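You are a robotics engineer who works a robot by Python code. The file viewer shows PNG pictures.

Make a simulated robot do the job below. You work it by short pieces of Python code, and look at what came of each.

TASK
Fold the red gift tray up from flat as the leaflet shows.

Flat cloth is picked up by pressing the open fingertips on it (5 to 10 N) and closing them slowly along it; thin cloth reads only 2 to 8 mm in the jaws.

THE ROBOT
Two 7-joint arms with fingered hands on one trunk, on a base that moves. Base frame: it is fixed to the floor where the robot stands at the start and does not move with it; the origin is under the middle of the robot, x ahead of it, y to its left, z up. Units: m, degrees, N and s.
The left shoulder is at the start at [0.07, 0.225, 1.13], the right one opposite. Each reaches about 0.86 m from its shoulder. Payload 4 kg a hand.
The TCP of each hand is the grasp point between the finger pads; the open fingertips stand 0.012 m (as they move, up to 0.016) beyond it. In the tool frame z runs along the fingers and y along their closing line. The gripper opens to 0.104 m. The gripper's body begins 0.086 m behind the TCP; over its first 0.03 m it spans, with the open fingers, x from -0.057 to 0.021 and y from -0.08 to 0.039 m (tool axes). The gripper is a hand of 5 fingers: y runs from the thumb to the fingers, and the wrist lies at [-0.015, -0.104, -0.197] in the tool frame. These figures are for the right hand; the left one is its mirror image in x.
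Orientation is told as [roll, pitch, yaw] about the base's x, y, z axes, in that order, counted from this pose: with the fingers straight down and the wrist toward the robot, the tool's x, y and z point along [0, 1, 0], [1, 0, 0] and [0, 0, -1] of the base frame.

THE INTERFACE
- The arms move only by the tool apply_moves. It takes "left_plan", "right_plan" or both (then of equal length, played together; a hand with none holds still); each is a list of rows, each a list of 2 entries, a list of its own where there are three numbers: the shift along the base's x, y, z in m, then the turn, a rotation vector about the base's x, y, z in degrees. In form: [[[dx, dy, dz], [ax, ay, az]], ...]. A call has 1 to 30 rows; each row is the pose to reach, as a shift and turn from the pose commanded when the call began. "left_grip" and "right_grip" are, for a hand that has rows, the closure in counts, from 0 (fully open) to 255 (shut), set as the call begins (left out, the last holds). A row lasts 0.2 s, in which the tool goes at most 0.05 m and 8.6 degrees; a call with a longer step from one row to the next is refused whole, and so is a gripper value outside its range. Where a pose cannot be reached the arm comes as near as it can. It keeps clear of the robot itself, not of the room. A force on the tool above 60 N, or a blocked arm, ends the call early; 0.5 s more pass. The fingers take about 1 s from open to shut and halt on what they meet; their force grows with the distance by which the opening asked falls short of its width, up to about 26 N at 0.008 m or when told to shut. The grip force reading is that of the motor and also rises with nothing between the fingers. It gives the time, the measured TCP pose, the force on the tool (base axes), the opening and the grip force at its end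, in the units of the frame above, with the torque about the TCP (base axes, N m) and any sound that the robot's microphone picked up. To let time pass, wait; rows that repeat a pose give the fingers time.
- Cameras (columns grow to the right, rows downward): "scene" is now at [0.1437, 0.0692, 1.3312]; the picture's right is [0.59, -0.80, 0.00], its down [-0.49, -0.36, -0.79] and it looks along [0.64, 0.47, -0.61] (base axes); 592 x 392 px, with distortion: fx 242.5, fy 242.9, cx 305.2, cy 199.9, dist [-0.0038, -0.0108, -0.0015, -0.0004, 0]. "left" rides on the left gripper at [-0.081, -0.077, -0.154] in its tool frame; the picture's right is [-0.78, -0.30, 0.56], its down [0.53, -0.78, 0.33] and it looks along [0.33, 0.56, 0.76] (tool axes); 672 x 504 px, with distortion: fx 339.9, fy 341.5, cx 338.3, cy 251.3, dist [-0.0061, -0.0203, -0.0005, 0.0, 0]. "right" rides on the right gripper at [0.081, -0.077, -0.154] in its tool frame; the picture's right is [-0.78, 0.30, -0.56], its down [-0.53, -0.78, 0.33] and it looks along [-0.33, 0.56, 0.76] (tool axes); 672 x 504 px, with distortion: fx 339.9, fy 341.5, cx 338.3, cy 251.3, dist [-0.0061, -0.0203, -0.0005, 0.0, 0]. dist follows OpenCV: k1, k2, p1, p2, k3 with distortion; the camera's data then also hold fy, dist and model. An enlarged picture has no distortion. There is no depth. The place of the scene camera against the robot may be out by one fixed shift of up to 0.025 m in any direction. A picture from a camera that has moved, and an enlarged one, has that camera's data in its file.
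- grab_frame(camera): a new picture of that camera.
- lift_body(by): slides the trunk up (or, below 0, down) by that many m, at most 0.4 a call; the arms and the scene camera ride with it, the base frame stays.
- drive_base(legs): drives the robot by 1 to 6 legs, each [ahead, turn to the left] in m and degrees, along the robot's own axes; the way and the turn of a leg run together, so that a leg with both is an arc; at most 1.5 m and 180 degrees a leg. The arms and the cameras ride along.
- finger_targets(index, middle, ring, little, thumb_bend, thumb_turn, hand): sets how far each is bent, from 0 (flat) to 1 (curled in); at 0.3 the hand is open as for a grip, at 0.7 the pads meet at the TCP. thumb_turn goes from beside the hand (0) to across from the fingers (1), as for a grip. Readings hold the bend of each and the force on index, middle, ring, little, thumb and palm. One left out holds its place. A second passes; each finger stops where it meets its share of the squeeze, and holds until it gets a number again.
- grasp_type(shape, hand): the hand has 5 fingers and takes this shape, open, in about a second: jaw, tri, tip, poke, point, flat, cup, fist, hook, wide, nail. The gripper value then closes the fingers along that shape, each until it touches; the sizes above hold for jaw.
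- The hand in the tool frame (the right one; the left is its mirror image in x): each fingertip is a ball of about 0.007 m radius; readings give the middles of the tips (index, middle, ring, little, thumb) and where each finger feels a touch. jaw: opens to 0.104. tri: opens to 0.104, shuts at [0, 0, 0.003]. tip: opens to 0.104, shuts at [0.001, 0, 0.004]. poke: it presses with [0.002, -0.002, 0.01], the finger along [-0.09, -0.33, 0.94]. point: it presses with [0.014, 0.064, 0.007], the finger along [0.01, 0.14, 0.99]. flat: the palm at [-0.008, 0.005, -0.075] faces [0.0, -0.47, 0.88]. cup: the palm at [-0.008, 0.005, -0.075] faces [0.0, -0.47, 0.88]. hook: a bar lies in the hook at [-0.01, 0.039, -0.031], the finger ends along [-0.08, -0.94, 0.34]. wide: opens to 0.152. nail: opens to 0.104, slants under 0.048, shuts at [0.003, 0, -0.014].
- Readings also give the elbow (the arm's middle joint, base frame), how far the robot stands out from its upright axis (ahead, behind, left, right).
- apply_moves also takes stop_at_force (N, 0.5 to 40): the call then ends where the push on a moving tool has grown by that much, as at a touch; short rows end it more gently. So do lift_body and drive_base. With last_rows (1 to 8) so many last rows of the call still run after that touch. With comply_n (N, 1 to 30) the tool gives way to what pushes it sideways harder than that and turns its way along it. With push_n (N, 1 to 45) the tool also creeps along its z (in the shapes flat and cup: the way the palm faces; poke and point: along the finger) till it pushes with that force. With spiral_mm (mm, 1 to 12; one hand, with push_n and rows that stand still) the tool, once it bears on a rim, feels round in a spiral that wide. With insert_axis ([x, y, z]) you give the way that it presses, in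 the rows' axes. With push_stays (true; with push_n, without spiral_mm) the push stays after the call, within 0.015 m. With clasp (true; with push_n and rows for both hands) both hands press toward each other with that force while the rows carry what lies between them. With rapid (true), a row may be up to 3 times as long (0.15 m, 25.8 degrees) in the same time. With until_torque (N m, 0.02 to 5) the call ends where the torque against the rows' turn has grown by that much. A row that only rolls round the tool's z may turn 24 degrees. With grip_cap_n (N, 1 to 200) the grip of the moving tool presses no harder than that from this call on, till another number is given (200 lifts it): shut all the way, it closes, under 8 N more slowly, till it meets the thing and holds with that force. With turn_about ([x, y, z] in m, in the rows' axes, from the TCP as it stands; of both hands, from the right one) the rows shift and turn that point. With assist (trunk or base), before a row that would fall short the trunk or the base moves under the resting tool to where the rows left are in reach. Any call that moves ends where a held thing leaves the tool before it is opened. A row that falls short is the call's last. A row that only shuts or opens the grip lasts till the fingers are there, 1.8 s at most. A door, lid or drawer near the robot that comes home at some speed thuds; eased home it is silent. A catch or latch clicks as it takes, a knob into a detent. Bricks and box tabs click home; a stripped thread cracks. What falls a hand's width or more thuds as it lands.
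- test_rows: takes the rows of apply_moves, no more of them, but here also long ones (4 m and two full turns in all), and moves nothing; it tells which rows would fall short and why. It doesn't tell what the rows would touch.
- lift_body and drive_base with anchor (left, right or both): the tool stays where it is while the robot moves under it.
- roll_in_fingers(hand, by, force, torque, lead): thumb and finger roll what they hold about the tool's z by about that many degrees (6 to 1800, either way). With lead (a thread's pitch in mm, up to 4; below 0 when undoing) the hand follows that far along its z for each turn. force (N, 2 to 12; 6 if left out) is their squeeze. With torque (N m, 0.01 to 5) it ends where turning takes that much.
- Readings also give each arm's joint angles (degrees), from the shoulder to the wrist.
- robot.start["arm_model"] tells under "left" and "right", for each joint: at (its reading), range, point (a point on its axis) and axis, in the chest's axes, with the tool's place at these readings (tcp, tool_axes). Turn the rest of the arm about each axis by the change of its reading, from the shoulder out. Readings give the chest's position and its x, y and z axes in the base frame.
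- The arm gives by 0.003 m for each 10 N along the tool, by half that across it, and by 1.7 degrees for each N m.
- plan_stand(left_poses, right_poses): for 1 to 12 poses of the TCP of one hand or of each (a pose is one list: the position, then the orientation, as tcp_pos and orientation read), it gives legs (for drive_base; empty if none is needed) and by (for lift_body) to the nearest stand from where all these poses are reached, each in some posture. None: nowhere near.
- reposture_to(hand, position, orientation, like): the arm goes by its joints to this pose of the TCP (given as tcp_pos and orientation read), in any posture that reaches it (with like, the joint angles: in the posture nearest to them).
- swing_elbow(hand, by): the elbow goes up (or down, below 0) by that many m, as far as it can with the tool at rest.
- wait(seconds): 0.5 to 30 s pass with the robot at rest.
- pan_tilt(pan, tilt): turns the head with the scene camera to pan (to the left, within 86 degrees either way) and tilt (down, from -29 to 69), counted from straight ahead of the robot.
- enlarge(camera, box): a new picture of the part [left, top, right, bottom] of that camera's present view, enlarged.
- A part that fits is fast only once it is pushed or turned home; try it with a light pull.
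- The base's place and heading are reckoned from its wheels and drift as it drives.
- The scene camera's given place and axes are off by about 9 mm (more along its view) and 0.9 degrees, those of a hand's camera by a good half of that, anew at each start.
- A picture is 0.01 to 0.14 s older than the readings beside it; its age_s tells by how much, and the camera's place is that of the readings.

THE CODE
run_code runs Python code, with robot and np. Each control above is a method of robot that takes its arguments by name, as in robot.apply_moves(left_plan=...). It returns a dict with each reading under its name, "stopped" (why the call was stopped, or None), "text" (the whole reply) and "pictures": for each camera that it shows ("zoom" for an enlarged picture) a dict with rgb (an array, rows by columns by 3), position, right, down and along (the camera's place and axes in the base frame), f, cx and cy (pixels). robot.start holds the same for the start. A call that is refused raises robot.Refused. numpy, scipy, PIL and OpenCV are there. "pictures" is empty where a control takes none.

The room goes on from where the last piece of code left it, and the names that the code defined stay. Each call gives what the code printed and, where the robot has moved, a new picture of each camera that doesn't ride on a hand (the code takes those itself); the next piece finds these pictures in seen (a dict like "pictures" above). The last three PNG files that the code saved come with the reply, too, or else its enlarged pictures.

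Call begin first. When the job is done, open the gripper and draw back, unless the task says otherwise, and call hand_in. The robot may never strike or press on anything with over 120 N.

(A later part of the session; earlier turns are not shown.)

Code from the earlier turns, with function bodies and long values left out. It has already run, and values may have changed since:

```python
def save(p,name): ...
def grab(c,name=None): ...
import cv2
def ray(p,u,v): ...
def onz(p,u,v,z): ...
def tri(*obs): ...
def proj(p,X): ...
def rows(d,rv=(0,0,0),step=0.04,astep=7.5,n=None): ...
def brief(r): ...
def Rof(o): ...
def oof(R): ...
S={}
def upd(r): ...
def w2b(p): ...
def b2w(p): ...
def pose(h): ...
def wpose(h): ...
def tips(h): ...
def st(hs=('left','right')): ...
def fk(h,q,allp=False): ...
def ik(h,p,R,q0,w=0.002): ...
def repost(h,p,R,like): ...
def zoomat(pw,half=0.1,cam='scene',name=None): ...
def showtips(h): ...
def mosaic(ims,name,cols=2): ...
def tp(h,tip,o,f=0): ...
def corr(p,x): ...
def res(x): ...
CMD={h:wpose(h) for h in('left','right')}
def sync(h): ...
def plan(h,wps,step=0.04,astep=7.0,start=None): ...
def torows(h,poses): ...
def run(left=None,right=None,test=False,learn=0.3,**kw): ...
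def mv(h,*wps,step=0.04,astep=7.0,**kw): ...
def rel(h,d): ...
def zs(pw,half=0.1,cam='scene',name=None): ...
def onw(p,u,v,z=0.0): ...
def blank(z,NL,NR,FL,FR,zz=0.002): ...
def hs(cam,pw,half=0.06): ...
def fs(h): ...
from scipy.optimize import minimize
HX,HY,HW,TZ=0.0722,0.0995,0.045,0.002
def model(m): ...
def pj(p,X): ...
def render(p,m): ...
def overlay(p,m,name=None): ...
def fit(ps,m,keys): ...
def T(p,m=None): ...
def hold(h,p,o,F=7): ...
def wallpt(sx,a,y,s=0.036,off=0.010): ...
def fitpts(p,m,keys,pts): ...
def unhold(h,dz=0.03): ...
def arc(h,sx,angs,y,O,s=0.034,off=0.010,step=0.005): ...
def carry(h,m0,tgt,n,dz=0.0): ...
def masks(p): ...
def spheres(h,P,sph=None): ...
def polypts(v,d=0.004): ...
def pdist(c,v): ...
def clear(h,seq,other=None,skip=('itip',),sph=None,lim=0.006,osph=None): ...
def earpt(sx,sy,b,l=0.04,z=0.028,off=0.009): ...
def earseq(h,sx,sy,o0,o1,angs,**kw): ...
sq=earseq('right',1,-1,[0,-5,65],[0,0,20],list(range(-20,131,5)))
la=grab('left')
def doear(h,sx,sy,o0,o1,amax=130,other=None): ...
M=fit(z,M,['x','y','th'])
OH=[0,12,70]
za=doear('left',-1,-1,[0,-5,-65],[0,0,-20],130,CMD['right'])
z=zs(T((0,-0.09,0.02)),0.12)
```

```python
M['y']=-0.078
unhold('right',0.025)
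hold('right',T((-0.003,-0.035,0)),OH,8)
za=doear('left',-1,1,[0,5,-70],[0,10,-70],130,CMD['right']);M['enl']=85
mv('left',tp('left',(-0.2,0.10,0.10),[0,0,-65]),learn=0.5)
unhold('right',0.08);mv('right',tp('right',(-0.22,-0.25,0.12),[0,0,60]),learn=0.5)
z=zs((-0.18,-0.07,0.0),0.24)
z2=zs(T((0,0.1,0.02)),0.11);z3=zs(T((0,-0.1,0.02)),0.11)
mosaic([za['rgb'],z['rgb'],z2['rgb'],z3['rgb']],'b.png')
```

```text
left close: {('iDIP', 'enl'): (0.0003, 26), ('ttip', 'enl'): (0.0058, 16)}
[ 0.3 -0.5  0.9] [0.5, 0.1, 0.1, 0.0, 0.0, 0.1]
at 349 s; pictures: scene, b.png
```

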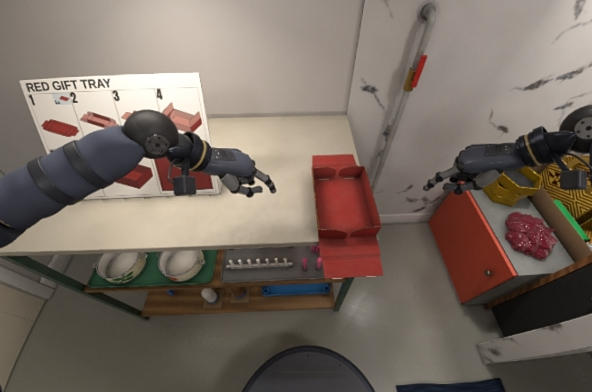

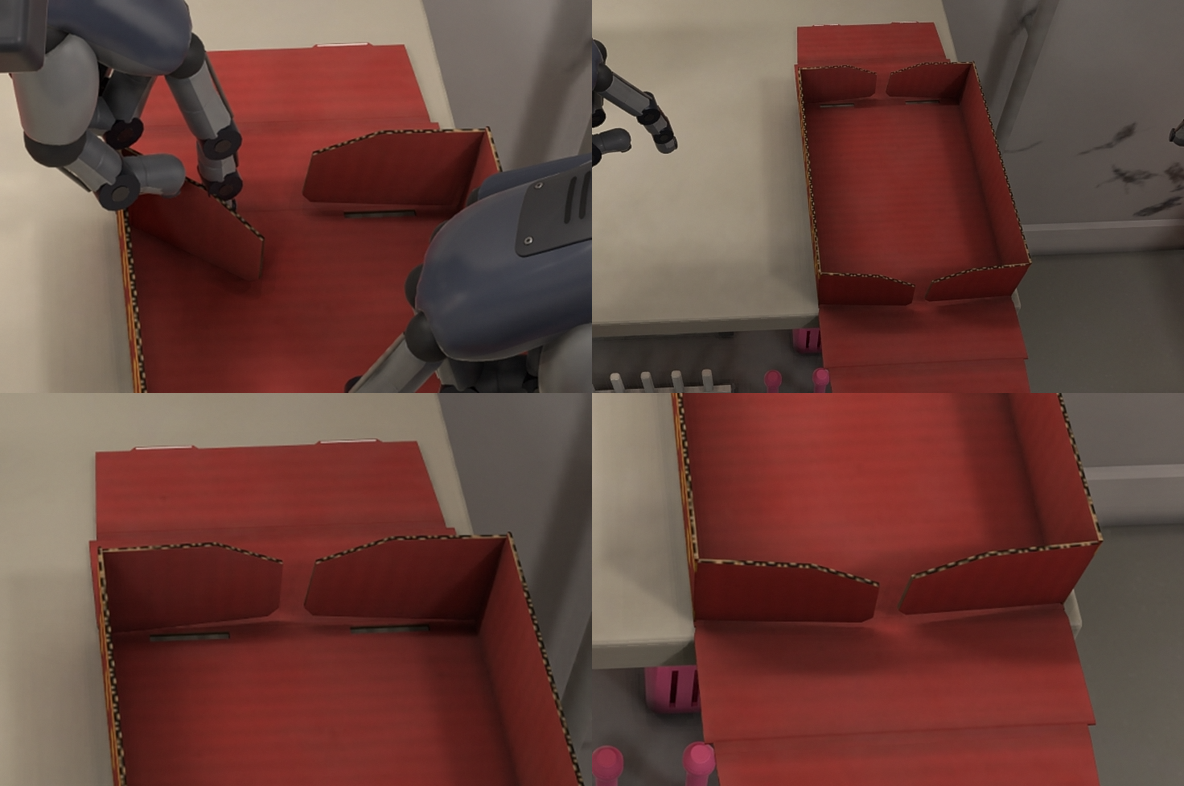

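```python
pts=[('wn',2,228,273),('wf',2,438,264),('wn',1,208,68),('wf',1,381,63),('floor',2,227,304),('floor',1,419,296),('fl',2,205,27),('fl',1,342,23),('er',2,231,366),('er',1,435,357)]
M=fitpts(z,M,['x','y','th','wn','wf'],pts)
M=fitpts(z,M,['enr','efr','enl','efl'],[('enr',3,322,286),('efr',3,338,282),('enl',3,284,73),('efl',3,299,73)])
overlay(z,M,'a.png');
```

```text
{'x': -0.1763, 'y': -0.0766, 'th': -90.0, 'wn': 89.4, 'wf': 86.9} [ 0.3  0.3 -0.   0.5 -0.3 -0.5  0.  -1.  -1.4  0.3  0.1 -0.1  0.1 -0.4
  0.7 -0.6  3.   0.5 -2.4  0.3]
{'enr': 86.4, 'efr': 87.8, 'enl': 84.7, 'efl': 87.1} [-1.6  0.2  2.9 -0.7 -1.4  0.4  1.3 -0.2]
at 349 s; pictures: a.png
```

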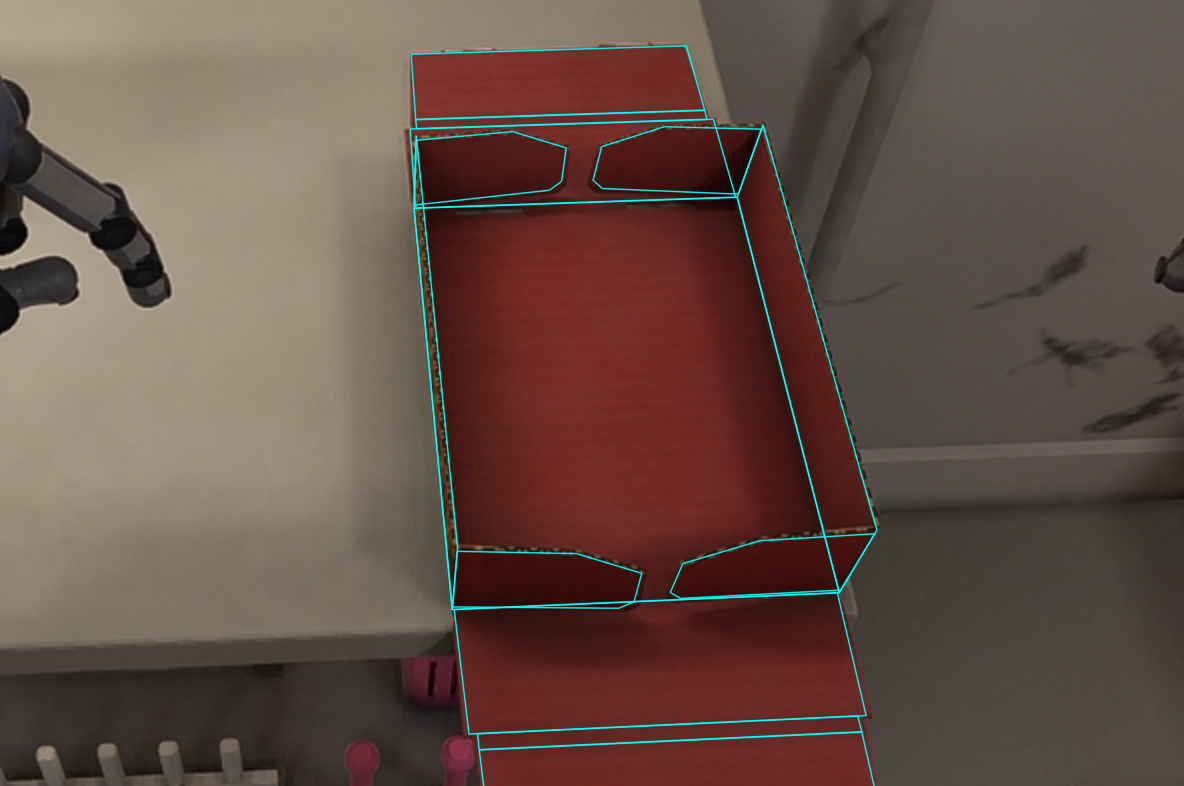

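```python
upd(robot.drive_base(legs=[[-0.12,0]]));sync('left');sync('right');print(S['robot x, y, heading'])
z=zs((-0.2,-0.07,0.0),0.28);M=fit(z,M,['x','y','th']);overlay(z,M,'a.png')
def endpt(sy,a,s,x=0.0,off=0.010):
    a=np.radians(a);u=np.array([0,sy*np.cos(a),np.sin(a)]);n=np.array([0,sy*np.sin(a),-np.cos(a)])
    return T(np.array([x,sy*HY,TZ])+s*u+off*n)
def endseq(h,sy,o0,o1,angs):
    out=[];k='el' if sy>0 else 'er'
    for a in angs:
        s=np.interp(a,[35,70],[0.078,0.037]);f=np.interp(a,[30,70],[0,1])
        out.append((tp(h,endpt(sy,a,s),np.array(o0)*(1-f)+np.array(o1)*f),dict(M,**{k:max(a,0)})))
    return out
sq=endseq('right',-1,[0,-60,15],[0,-45,15],list(range(-10,96,5)))
HL=tp('left',T((0.003,0.0,0.009)),[0,12,-60]);clear('left',[(HL,M)]);clear('right',sq,HL)
for k in(0,8,-1): print(ik('right',*sq[k][0],[10,30,-30,100,40,-30,0]))
print(ik('left',*HL,S['left_joint angles']),S['right_joint angles'])
P0=sq[0][0];pre=[(P0[0]+[-0.045,-0.05,0.12],P0[1]),(P0[0]+[-0.045,0,-0.005],P0[1])]
run(right=plan('right',pre+[sq[k][0] for k in (0,8,12,16,-1)],0.2,25),test=True)
print(pre[1][0]+pre[1][1]@[0.086,-0.086,-0.166],b2w(S['chest position']))
```

```text
[-0.1331, 0.3539, 13.8]
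{'x': -0.176, 'y': -0.0763, 'th': -89.9} 2461
left close: {}
right close: {('iDIP', 'fr'): (-0.0048, 2)}
(array([-11.,  31., -41.,  96.,  57.,  38., -38.]), 0.0, 0.0, array([-0.8086, -0.3416,  0.068 ]))
(array([-17.,  28., -30., 107.,  58.,  26., -43.]), 0.0, 0.0, array([-0.8406, -0.3275,  0.0676]))
(array([ -5.,  31., -31., 114., -41., -23.,  65.]), 0.0, 0.0, array([-0.7791, -0.3467,  0.0677]))
(array([ 72.,   6., -77.,  54.,  74., -63., -12.]), 0.0, 0.0, array([-0.4293,  0.2628,  0.2563])) [27.5, 59.6, -14.7, 103.6, 90.3, -82.5, -39.8]
every row is in reach
right fingertips at the last pose, as now bent (base frame): [[0.421, 0.391, 0.84], [0.356, 0.324, 0.832], [0.359, 0.309, 0.834], [0.362, 0.296, 0.836], [0.382, 0.373, 0.836]]
[-0.6241 -0.0633 -0.0726] [-0.8234  0.041   0.3568]
at 351 s; pictures: scene, a.png
```

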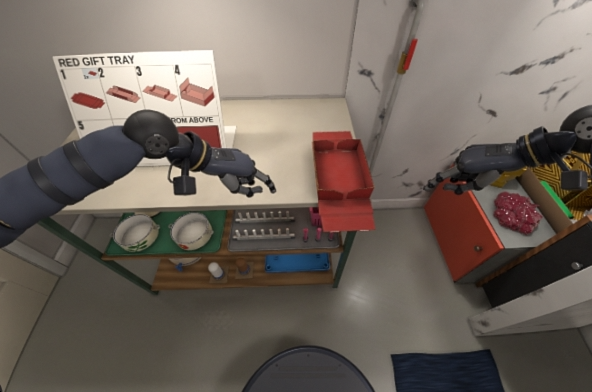

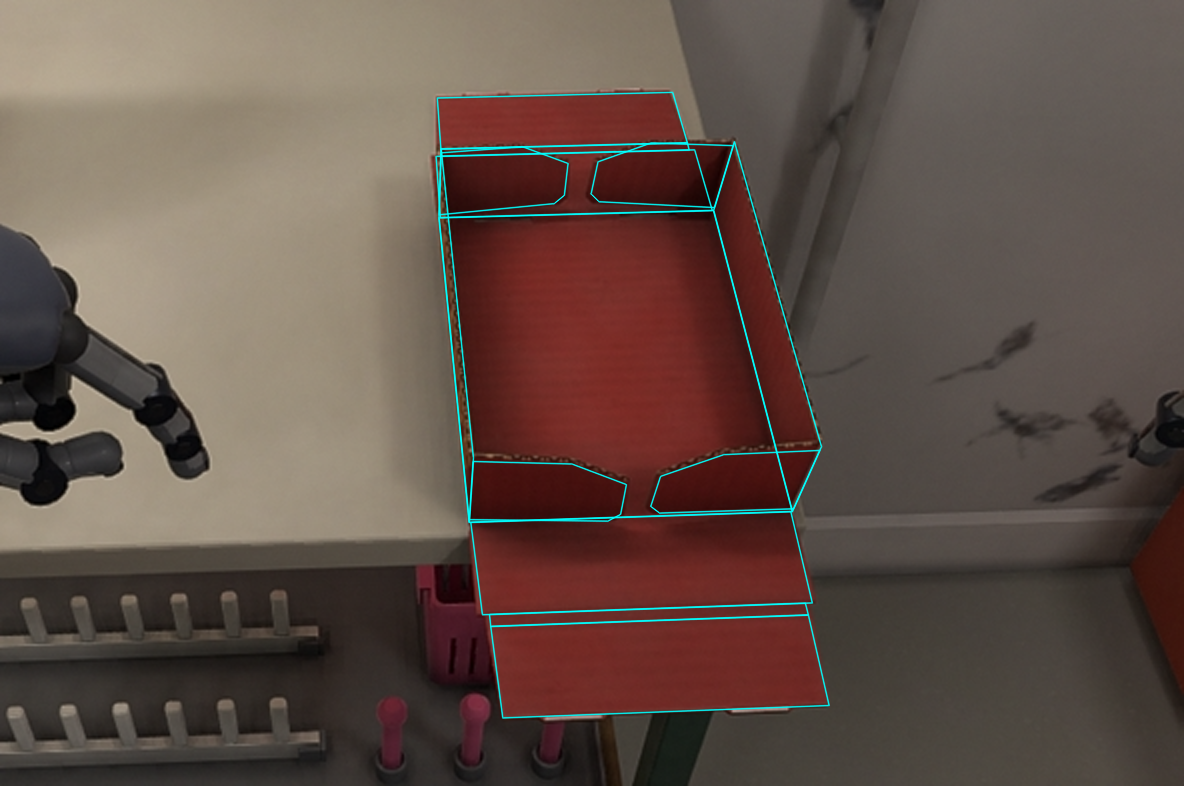

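```python
sq=endseq('right',-1,[0,-62,25],[0,-45,25],list(range(-10,96,5)));clear('right',sq,HL)
P0=sq[0][0];pre=[(P0[0]+[-0.045,-0.08,0.13],P0[1]),(P0[0]+[-0.045,0,-0.005],P0[1])]
mv('right',*pre,learn=0.5)
mv('left',tp('left',T((0.003,0,0.09)),[0,12,-60]),learn=0.5)
hold('left',T((0.003,0,0)),[0,12,-60],11)
mv('right',P0,step=0.012,learn=0.4);st()
mv('right',*[s[0] for s in sq[1:10]],step=0.006,learn=0);print(fs('right'),S['right_finger forces'])
mosaic([grab('left')['rgb'],grab('right')['rgb'],zs(T((0,-0.12,0.02)),0.14)['rgb']],'a.png')
```

```text
right close: {('iDIP', 'fr'): (-0.0042, 2)}
stopped: None clock 362.0 sound []
left tcp [-0.1981 -0.0197  0.0191] ori [ -0.1  10.5 -60.1] F [-1.7  2.4 10.9] ff [10.7, 0.0, 0.1, 0.0, 0.0, 0.1] J [69.6, 6.4, -74.6, 55.7, 71.6, -63.0, -12.2]
   tips idx [-0.18   -0.0798  0.0089] mid [-0.1874 -0.017   0.0766] th [-0.1959 -0.06    0.0399] bend [0.29, 1.0, 1.0, 1.0, 0.98, 0.87]
right tcp [-0.37   -0.1014 -0.0754] ori [ -0.7 -61.9  25.5] F [ 0.5 -0.9 -0.1] ff [0.0, 0.0, 0.0, 0.0, 0.0, 0.0] J [-19.2, -0.7, 3.0, 91.3, 129.5, -40.3, -131.9]
   tips idx [-0.35   -0.0762 -0.0197] mid [-0.416  -0.1323 -0.0541] th [-0.3862 -0.0892 -0.0361] bend [0.29, 1.0, 1.0, 1.0, 0.98, 0.87]
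[-0.2 -0.5  0. ] [1.0, 0.1, 0.0, 0.0, 0.0, 0.0]
at 366 s; pictures: scene, a.png
```

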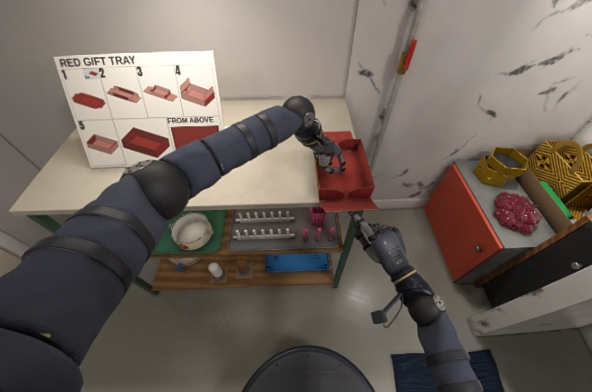

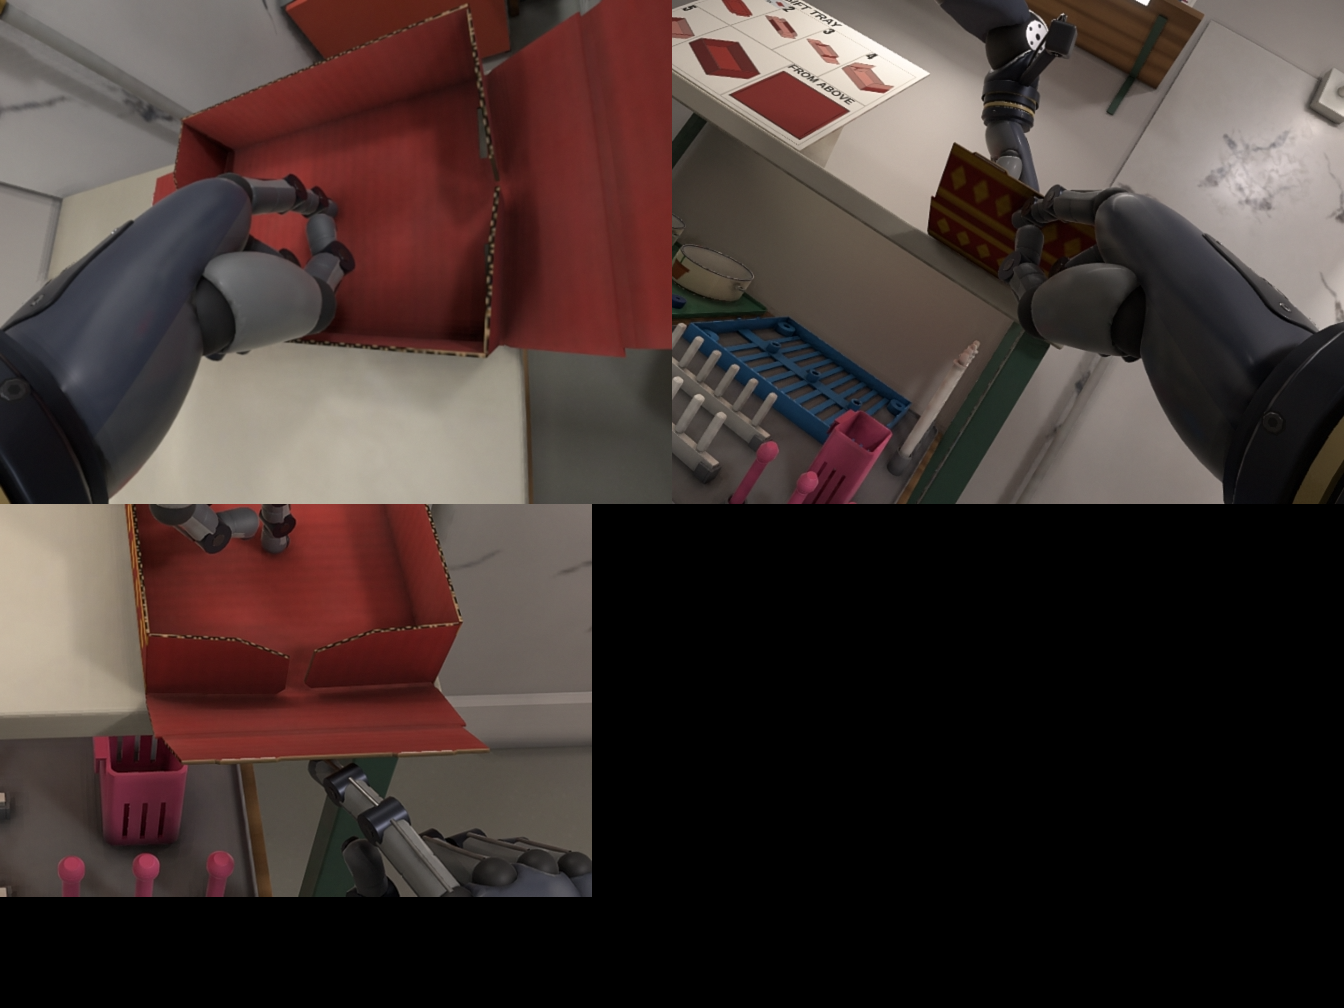

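```python
mv('right',*[s[0] for s in sq[10:19]],step=0.005,learn=0);print(fs('right'),S['right_finger forces'])
OE=[0,-45,25]
for a in (88,94,100,106):
    mv('right',tp('right',endpt(-1,a,0.037),OE),step=0.003,learn=0);print(a,fs('right'),S['right_finger forces'][0],tips('right')[0])
    if S['right_finger forces'][0]>5: break
z=zs(T((0,-0.1,0.03)),0.14)
mosaic([grab('left')['rgb'],grab('right')['rgb'],z['rgb']],'a.png')
```

```text
[-1.6  0.8 -0.4] [1.4, 0.0, 0.0, 0.0, 0.1, 0.0]
88 [-0.6 -0.4 -0.8] 1.2 [-0.2858 -0.0791  0.0435]
94 [-1.3 -0.4 -0.8] 1.3 [-0.2846 -0.0761  0.04  ]
100 [-4.5  0.2  0. ] 4.5 [-0.2822 -0.0749  0.0406]
106 [-5.5  1.1 -0.5] 5.5 [-0.278  -0.0768  0.041 ]
at 373 s; pictures: scene, a.png
```

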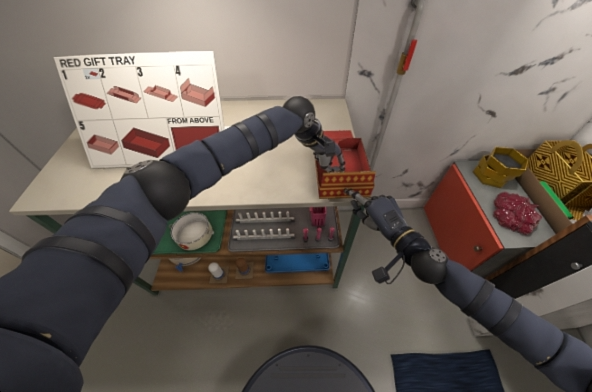

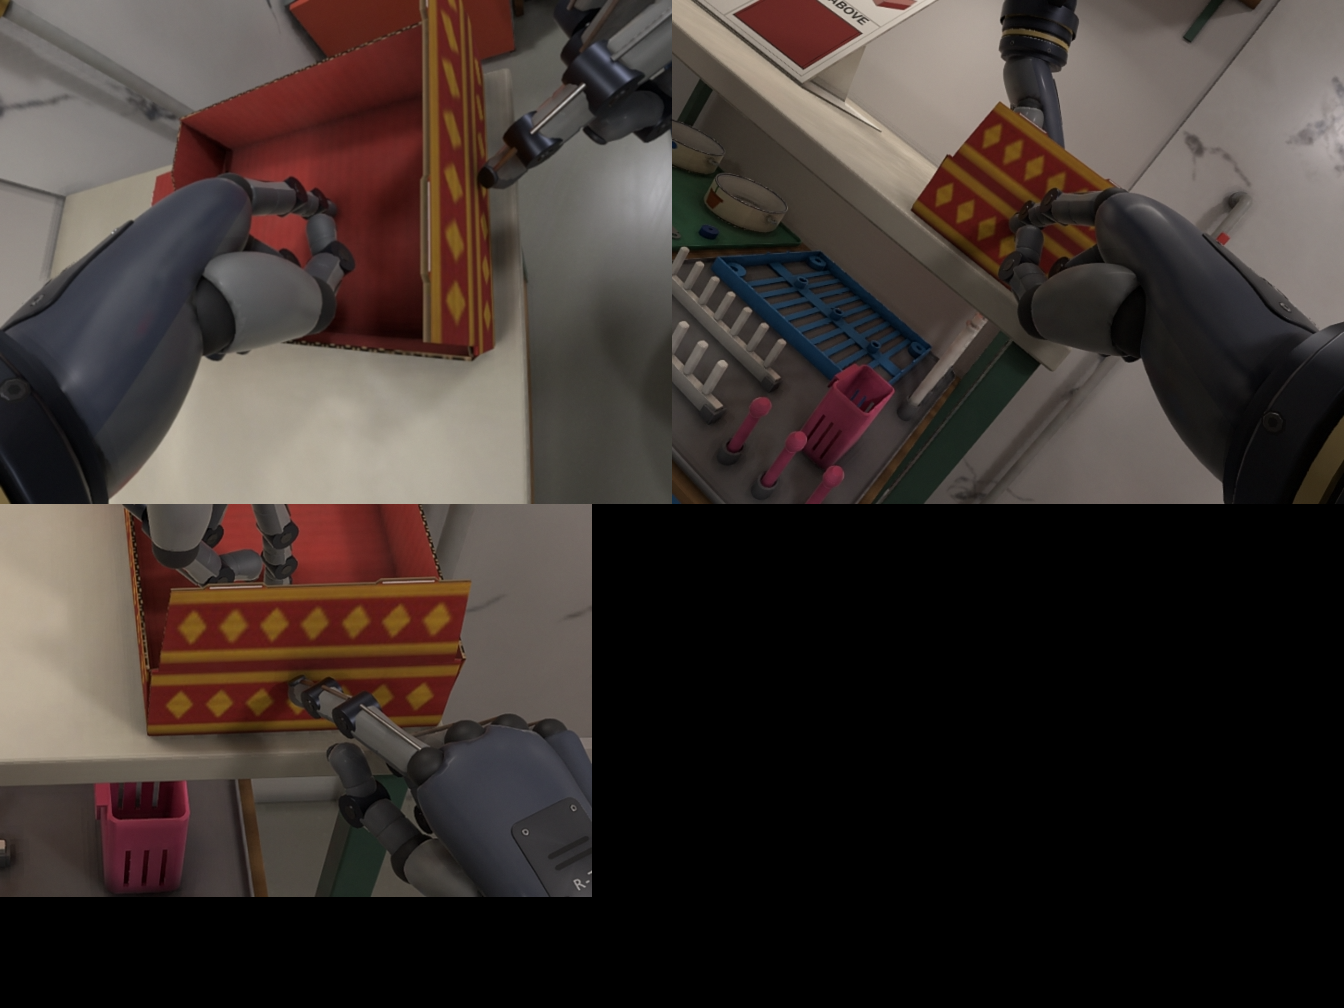

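```python
upd(robot.wait(seconds=1))
mv('right',*[tp('right',endpt(-1,a,0.037),OE) for a in (90,75,60)],tp('right',endpt(-1,45,0.04,off=0.02),OE),step=0.005,learn=0);print(S['right_finger forces'])
mv('right',rel('right',(-0.05,0,0)),rel('right',(-0.06,-0.14,0.10)),learn=0.3)
la=grab('left')
unhold('left',0.08);mv('left',tp('left',(-0.2,0.08,0.12),[0,0,-50]),learn=0.5)
z=zs((-0.2,-0.07,0.02),0.24)
mosaic([la['rgb'],grab('left')['rgb'],grab('right')['rgb'],z['rgb']],'a.png')
```

```text
[0.0, 0.0, 0.0, 0.0, 0.0, 0.0]
at 382 s; pictures: scene, a.png
```

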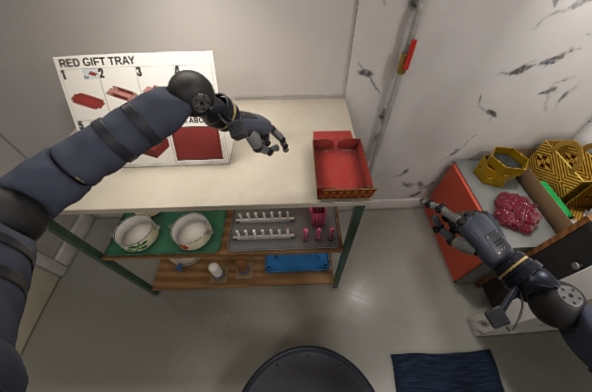

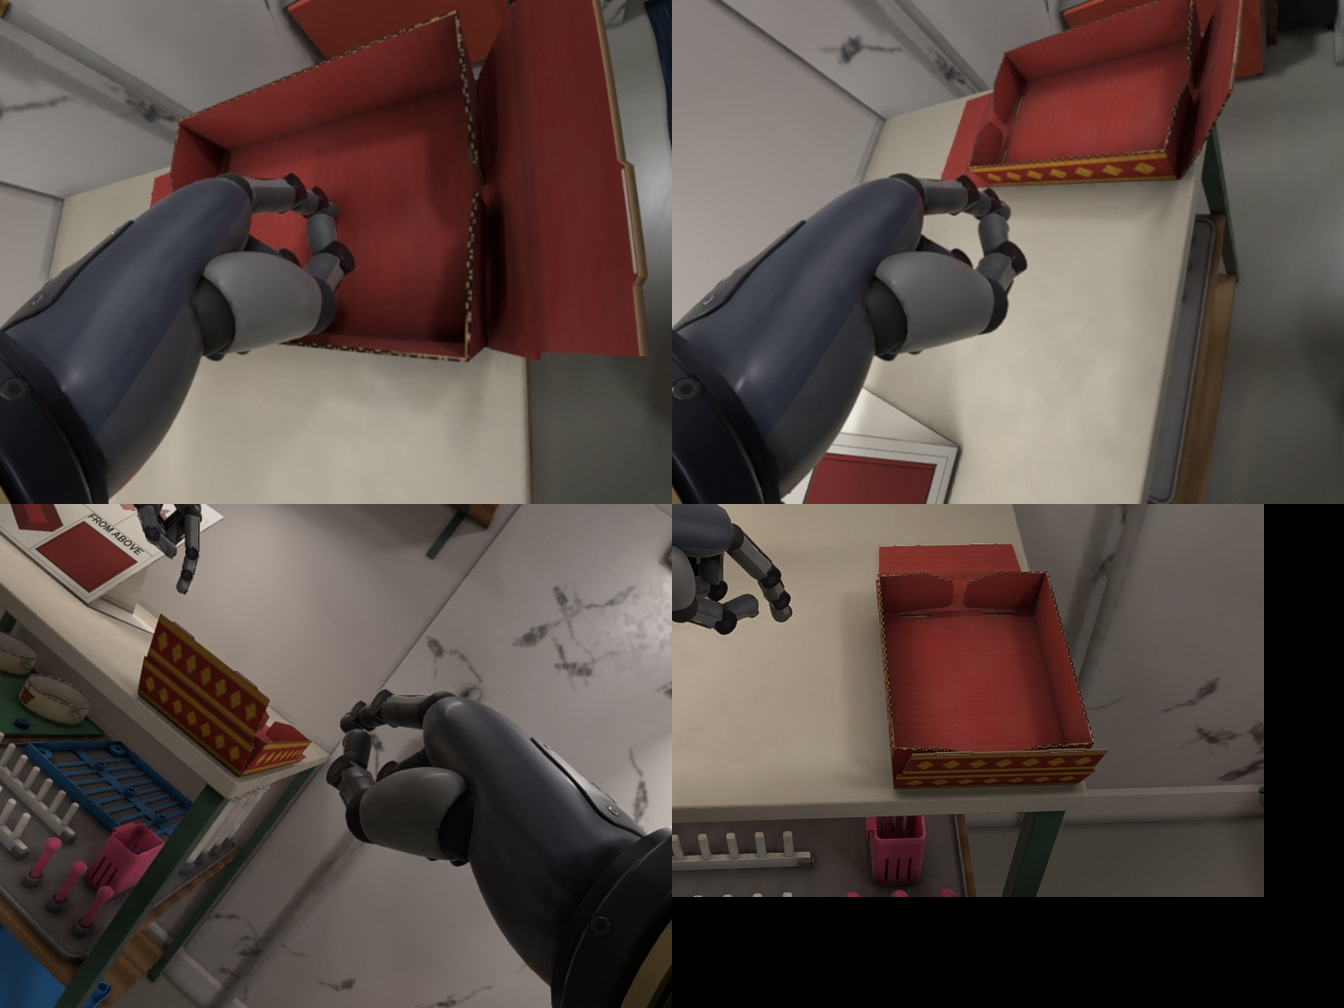

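```python
M.update(er=60,fr=5,enr=88,efr=88)
mv('left',tp('left',(-0.28,0.12,0.14),[0,0,-50]),learn=0.5)
mv('right',tp('right',(-0.36,-0.25,0.16),[0,-15,60]),learn=0.5)
upd(robot.drive_base(legs=[[0.12,0]]));sync('left');sync('right');print(S['robot x, y, heading']);st()
z=zs((-0.19,-0.07,0.02),0.26);M=fit(z,M,['x','y','th','er']);overlay(z,M,'a.png')
upd(robot.grasp_type(shape='jaw',hand='right'))
G=T((HX+0.001,0.0,0));Rg=Rof([0,0,M['th']+180])
print(ik('right',G+[0,0,0.1],Rg,S['right_joint angles']))
```

```text
[-0.0187, 0.3789, 13.5]
stopped: None clock 387.6 sound []
left tcp [-0.1949  0.1706  0.1395] ori [  0.1   0.7 -50.3] F [0.3 1.  0.1] ff [0.0, 0.0, 0.1, 0.2, 0.0, 0.0] J [65.7, 54.8, -63.3, 114.5, 74.7, -65.3, 8.4]
   tips idx [-0.166   0.1143  0.1388] mid [-0.1913  0.1826  0.1967] th [-0.1886  0.1344  0.1661] bend [0.29, 1.0, 1.0, 1.0, 0.98, 0.87]
right tcp [-0.2627 -0.3173  0.1446] ori [  0.2 -14.7  59.9] F [-0.5  0.5  0.3] ff [0.0, 0.1, 0.1, 0.1, 0.0, 0.0] J [-44.6, 95.4, 33.3, 105.5, 138.8, -46.8, -67.7]
   tips idx [-0.2439 -0.2577  0.1604] mid [-0.2657 -0.3405  0.1992] th [-0.2666 -0.2891  0.1785] bend [0.29, 1.0, 1.0, 1.0, 0.98, 0.87]
{'x': -0.1714, 'y': -0.0758, 'th': -90.2, 'er': 60.0} 2732
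(array([-66., 146.,  39.,  85., 162., -46., -87.]), 0.0001, 0.0, array([-0.3941, -0.3782,  0.455 ]))
at 389 s; pictures: scene, a.png
```

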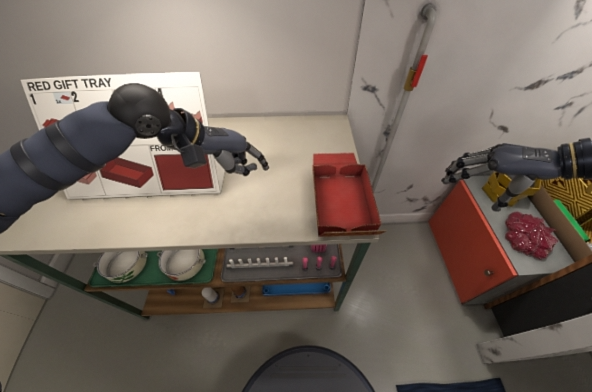

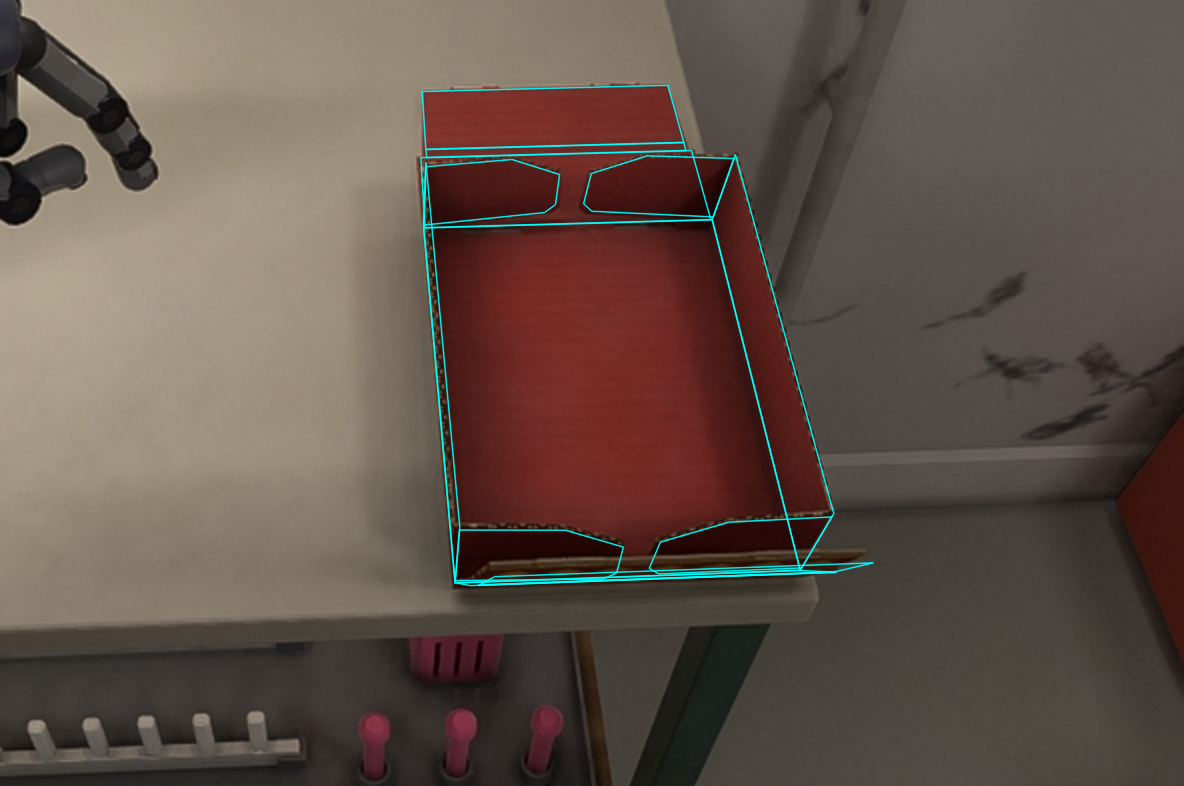

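```python
pp,RR=np.array([-0.24,-0.30,0.20]),Rof([0,0,80])
q=ik('right',pp,RR,[55,50,-45,100,100,-75,-45]);print(q)
repost('right',pp,RR,q[0]);sync('right')
mv('right',(G+[0,0,0.11],Rg),learn=0.5,right_grip=165)
mv('right',(G+[0,0,0.033],Rg),step=0.015,learn=0.5);st(['right'])
print(np.array([np.linalg.norm((tips('right')[i]-G)[:2]) for i in(0,4)]))
run(right=[CMD['right']]*6,right_grip=255,grip_cap_n=12,learn=0);st(['right'])
P=carry('right',M,(-0.185,-0.050,-183),28)
run(right=P,test=True)
```

```text
(array([ 76.,  70., -65.,  96., 117., -82., -57.]), 0.0, 0.0, array([-0.5319, -0.5002,  0.3317]))
None
   >> ['right hand out of reach, approached as far as the arm can: row 5 (row 5: joint 1, 2, 5 at its end (1 is at the shoulder); short by 0.008 m and 0.0 degrees)']
STOPPED None
stopped: None clock 396.3 sound []
right tcp [-0.1716 -0.1505  0.0531] ori [ 0.   0.3 89.6] F [ 0.9 -0.1  0.1] ff [0.0, 0.0, 0.0, 0.0, 0.0, 0.0] J [-66.7, 146.4, 38.4, 85.1, 162.7, -44.9, -88.1]
   tips idx [-0.1771 -0.1253  0.049 ] mid [-0.1601 -0.1254  0.0483] th [-0.1719 -0.1767  0.0493] bend [0.56, 0.56, 0.56, 0.56, 0.55, 1.0]
[0.0243 0.0277]
stopped: None clock 398.8 sound []
right tcp [-0.1716 -0.148   0.0556] ori [-0.2  0.4 89.5] F [-0.4 -1.1  4.8] ff [0.0, 0.0, 0.0, 0.0, 7.9, 0.0] J [-66.4, 146.4, 38.5, 85.2, 162.7, -45.1, -87.9]
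   tips idx [-0.1778 -0.1478  0.0531] mid [-0.1603 -0.1475  0.0523] th [-0.1715 -0.1537  0.055 ] bend [0.71, 0.71, 0.72, 0.72, 0.69, 1.0]
right hand would fall short: row 12, 24, 25, 26, 27, 28 (row 12: joint 2 at its end (1 is at the shoulder); short by 0.003 m and 2.0 degrees; another posture of the arm reaches the last pose; with assist the robot looks for a place from which the rows are in reach)
right fingertips at the last pose, as now bent (base frame): [[0.43, 0.431, 0.851], [0.435, 0.414, 0.851], [0.437, 0.398, 0.854], [0.443, 0.384, 0.866], [0.426, 0.424, 0.853]]
at 399 s; pictures: scene
```

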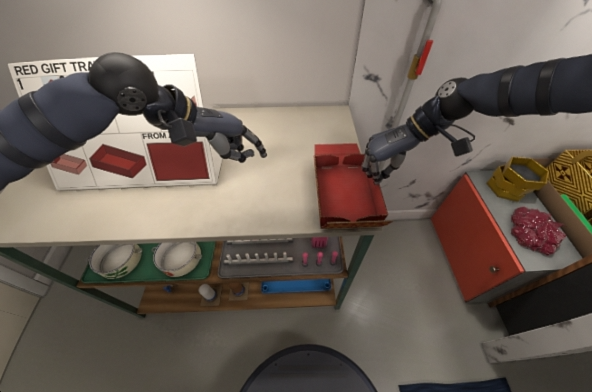

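```python
sync('right')
mv('right',rel('right',(0,0,0.012)),step=0.006,learn=0)
mv('right',rel('right',(0,0,0.05)),step=0.02,right_grip=165,learn=0.5)
mv('right',(np.array([-0.26,-0.28,0.18]),Rof([0,0,70])),learn=0.5);st(['right']);print(S['chest position'],S['trunk travel left (down, up)'],S['right_elbow'])
z=zs((-0.19,-0.07,0.02),0.26);M=fit(z,M,['x','y','th']);overlay(z,M,'a.png');
```

```text
stopped: None clock 402.8 sound []
right tcp [-0.2587 -0.2783  0.181 ] ori [ 0.2 -0.4 70.5] F [ 1.2 -0.2  0.6] ff [0.0, 0.0, 0.0, 0.0, 0.0, 0.0] J [-36.4, 112.6, 34.1, 105.6, 137.5, -57.3, -57.1]
   tips idx [-0.2556 -0.253   0.1777] mid [-0.24   -0.258   0.1766] th [-0.2678 -0.3032  0.1777] bend [0.56, 0.56, 0.56, 0.56, 0.57, 1.0]
[-0.0203, 0.3812, 1.1181] [-0.612, 0.328] [0.2611, -0.0938, 1.218]
{'x': -0.1715, 'y': -0.0806, 'th': -89.7} 5092
at 403 s; pictures: scene, a.png
```

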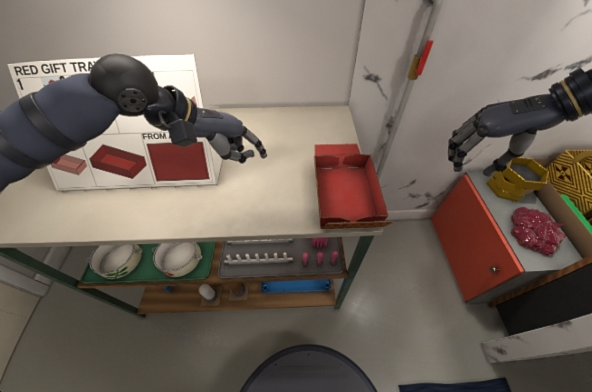

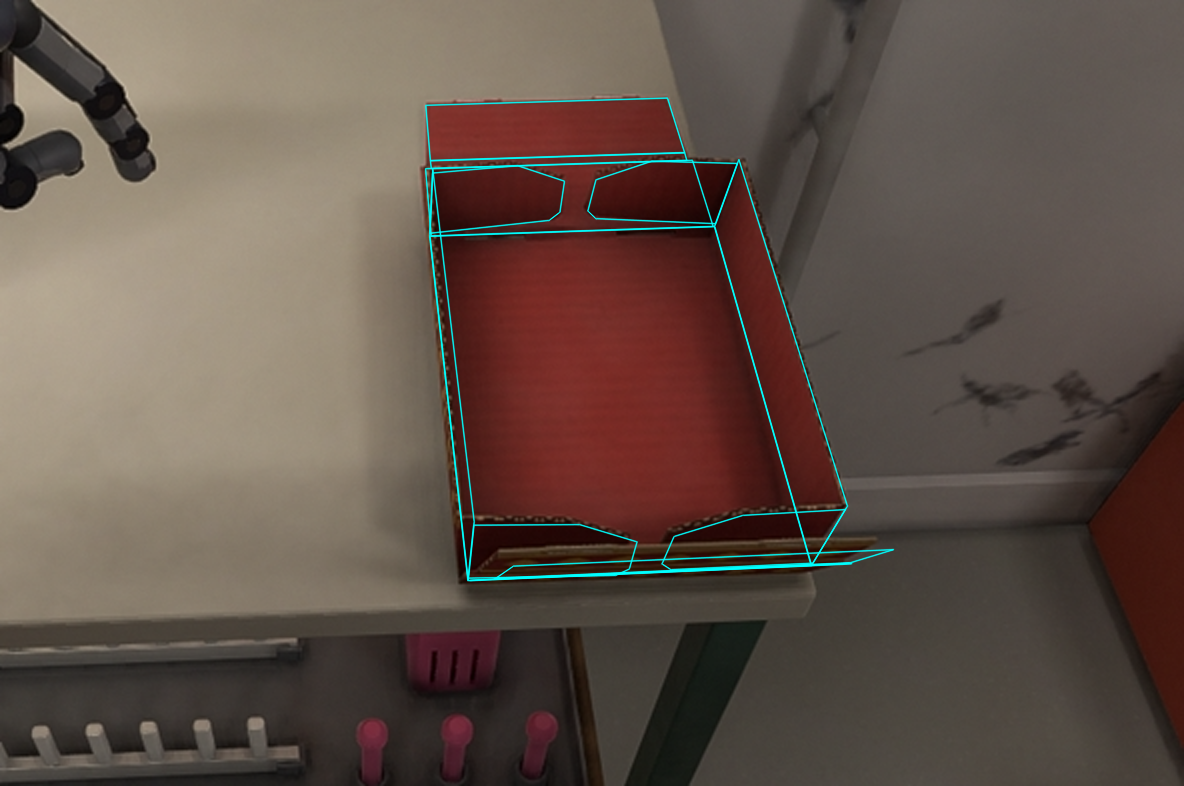

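```python
r=upd(robot.swing_elbow(hand='right',by=-0.25));print(r['stopped'],S['right_joint angles'],S['right_elbow'],[l for l in r['text'].split('\n') if not l.startswith(('left_','right_'))])
def fit(ps,m,keys,grow=22):
    if isinstance(ps,dict): ps=[ps]
    MS=[]
    for p in ps:
        red,bg=masks(p);roi=cv2.dilate((render(p,m)>0.5).astype(np.uint8),np.ones((2*grow+1,2*grow+1),np.uint8))>0
        a=p['rgb'].astype(float);grey=(a[...,0]<1.3*a[...,1])&(a[...,1]>50)&(a[...,0]>a[...,2]*1.04)
        MS.append((red&roi,grey&roi))
    sc=np.array([0.002 if k in('x','y') else (1. if k=='th' else 4.) for k in keys]);x0=np.array([m[k] for k in keys])
    def cost(x):
        mm=dict(m);mm.update(zip(keys,x0+x*sc));c=0
        for p,(red,bg) in zip(ps,MS):
            r=render(p,mm);c+=r[bg].sum()+(1-r[red]).sum()
        return c
    s=minimize(cost,np.zeros(len(keys)),method='Nelder-Mead',options=dict(initial_simplex=np.vstack([np.zeros(len(keys)),np.eye(len(keys))*1.5]),xatol=0.03,fatol=1,maxfev=600))
    mm=dict(m);mm.update(zip(keys,[float(v) for v in x0+s.x*sc]));print({k:round(mm[k],4 if k in('x','y') else 1) for k in keys},round(s.fun));return mm
M.update(er=64,fr=7,y=-0.076)
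M=fit(z,M,['x','y','th','wf']);overlay(z,M,'a.png');
```

```text
None [-65.4, 105.4, 72.0, 105.5, 124.4, -67.2, -47.6] [0.2697, -0.1047, 1.1513] ['clock: 404.3', 'right hand out of reach, approached as far as the arm can: row 1', 'trunk travel left (down, up): [-0.612, 0.328]', 'robot x, y, heading: [-0.0187, 0.3789, 13.5]', 'stands out: [0.57, 0.27, 0.562, 0.607]', 'chest position: [-0.0201, 0.3799, 1.1156]', 'chest axes: [[0.9725, 0.233, -0.0003], [-0.233, 0.9725, 0.0], [0.0003, 0.0, 1.0]]', 'head pan, tilt: [0.1, 52.0]']
{'x': -0.1721, 'y': -0.0788, 'th': -90.3, 'wf': 84.2} 528
at 404 s; pictures: scene, a.png
```

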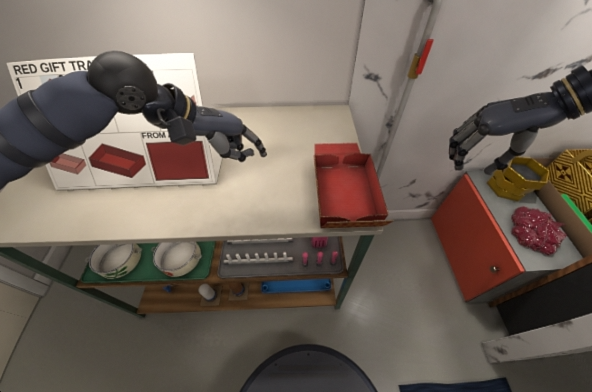

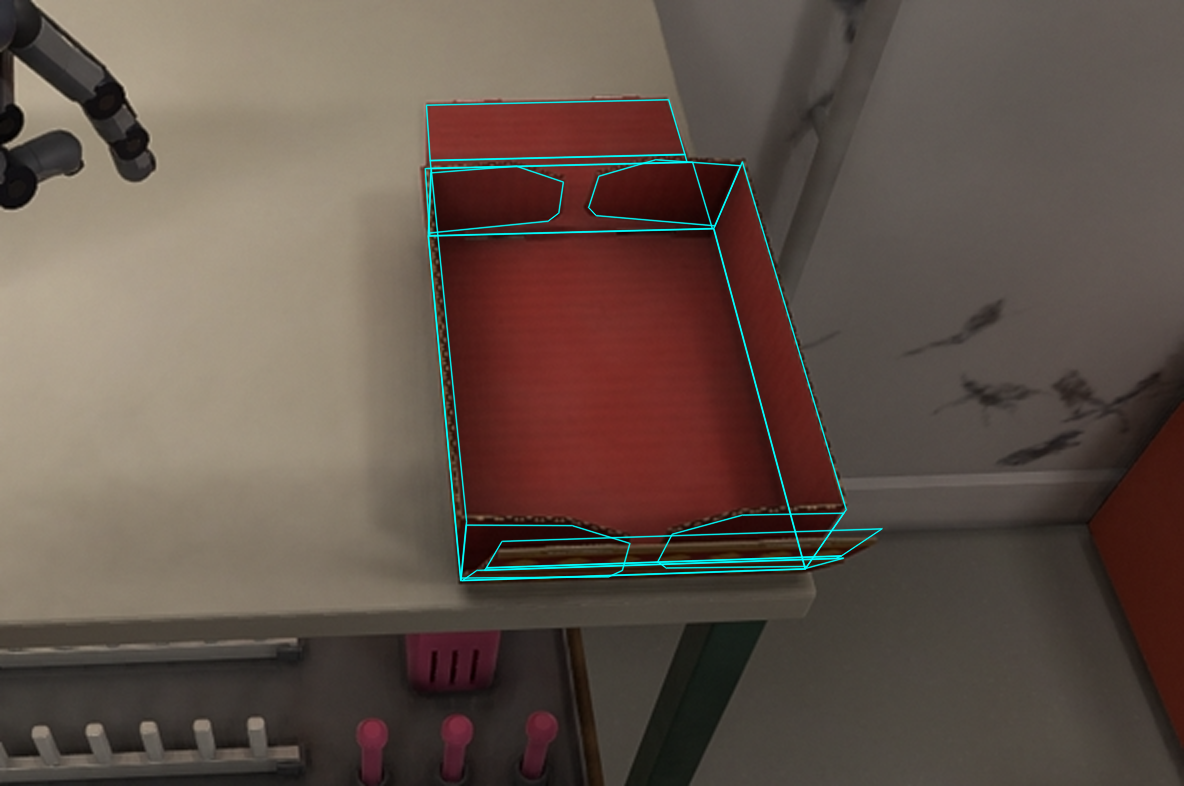

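```python
pp,RR=np.array([-0.33,-0.36,0.06]),Rof([0,-25,55])
q=ik('right',pp,RR,[-10,60,-10,110,80,-50,-30]);print(q)
repost('right',pp,RR,q[0]);sync('right');print(S['right_joint angles'])
pp,RR=np.array([-0.22,-0.28,0.15]),Rof([0,0,70])
q=ik('right',pp,RR,[45,50,-40,100,100,-75,-45]);print(q)
repost('right',pp,RR,q[0]);sync('right');print(S['right_joint angles'])
```

```text
(array([-19.,  49.,  33., 107., 109., -78., -62.]), 0.0, 0.0, array([-0.7117, -0.4459,  0.1133]))
None
[-18.1, 48.1, 33.4, 106.7, 108.7, -78.7, -62.4]
(array([ 72.,  67., -61.,  98., 110., -76., -45.]), 0.0, 0.0, array([-0.5239, -0.4955,  0.2821]))
None
[72.4, 67.6, -61.4, 98.0, 110.8, -76.0, -44.6]
at 410 s; pictures: scene
```

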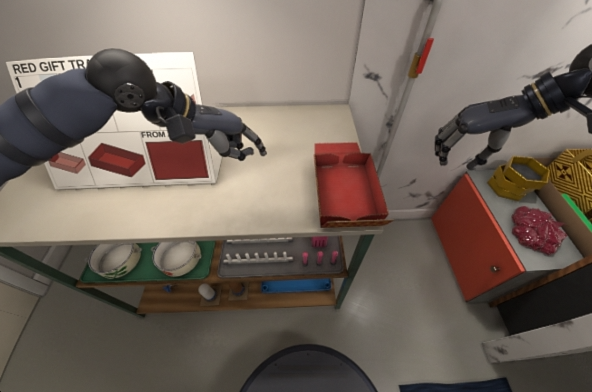

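```python
_run=run
def run(left=None,right=None,**kw):
    r=_run(left=left,right=right,**kw)
    if r is not None and 'stop_at_force' not in kw and (r['stopped'] or 'out of reach' in r['text']): raise RuntimeError('move fell short: '+str(r['stopped']))
    return r
M.update(y=-0.0775,er=62,fr=6)
G=T((HX+0.002,0.0,0));Rg=Rof([0,0,M['th']+180])
mv('right',(G+[0,0,0.11],Rg),learn=0.5,right_grip=165)
mv('right',(G+[0,0,0.033],Rg),step=0.015,learn=0.5);st(['right'])
run(right=[CMD['right']]*6,right_grip=255,grip_cap_n=12,learn=0);st(['right'])
P=carry('right',M,(-0.185,-0.050,-183),28)
run(right=P,test=True)
run(right=P,learn=0);st(['right'])
z=zs((-0.19,-0.05,0.02),0.26);M.update(x=-0.185,y=-0.05,th=-178);M=fit(z,M,['x','y','th'],40);overlay(z,M,'a.png');
```

```text
stopped: None clock 413.3 sound []
right tcp [-0.1736 -0.1514  0.0333] ori [-0.1  0.1 89.8] F [ 0.4 -0.   0.9] ff [0.0, 0.0, 0.0, 0.1, 0.1, 0.0] J [64.9, 43.3, -66.4, 84.7, 102.6, -73.3, -59.2]
   tips idx [-0.179  -0.1266  0.0297] mid [-0.1626 -0.1262  0.0288] th [-0.1739 -0.1779  0.0302] bend [0.56, 0.56, 0.56, 0.56, 0.57, 1.0]
stopped: None clock 415.6 sound []
right tcp [-0.1733 -0.1514  0.0331] ori [-0.1  0.1 89.8] F [-0.4 -0.2 -0.4] ff [8.3, 2.0, 1.4, 0.1, 11.8, 0.1] J [64.9, 43.3, -66.4, 84.6, 102.6, -73.3, -59.2]
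   tips idx [-0.18   -0.1431  0.0289] mid [-0.1626 -0.1452  0.0305] th [-0.1741 -0.157   0.0307] bend [0.69, 0.7, 0.71, 0.71, 0.7, 1.0]
every row is in reach
right fingertips at the last pose, as now bent (base frame): [[0.44, 0.434, 0.829], [0.442, 0.416, 0.83], [0.443, 0.399, 0.833], [0.447, 0.385, 0.845], [0.429, 0.425, 0.83]]
stopped: None clock 421.7 sound []
right tcp [-0.2589 -0.0458  0.0337] ori [ 0.  -0.2 -3.1] F [0.7 0.6 0.1] ff [8.4, 1.5, 2.0, 0.2, 12.0, 0.0] J [56.0, 30.7, -73.1, 126.1, 27.1, -100.7, 79.6]
   tips idx [-0.2512 -0.0391  0.0298] mid [-0.2532 -0.0569  0.0311] th [-0.2644 -0.0447  0.0313] bend [0.7, 0.7, 0.71, 0.71, 0.7, 1.0]
{'x': -0.1855, 'y': -0.0627, 'th': -191.8} 1492
at 422 s; pictures: scene, a.png
```

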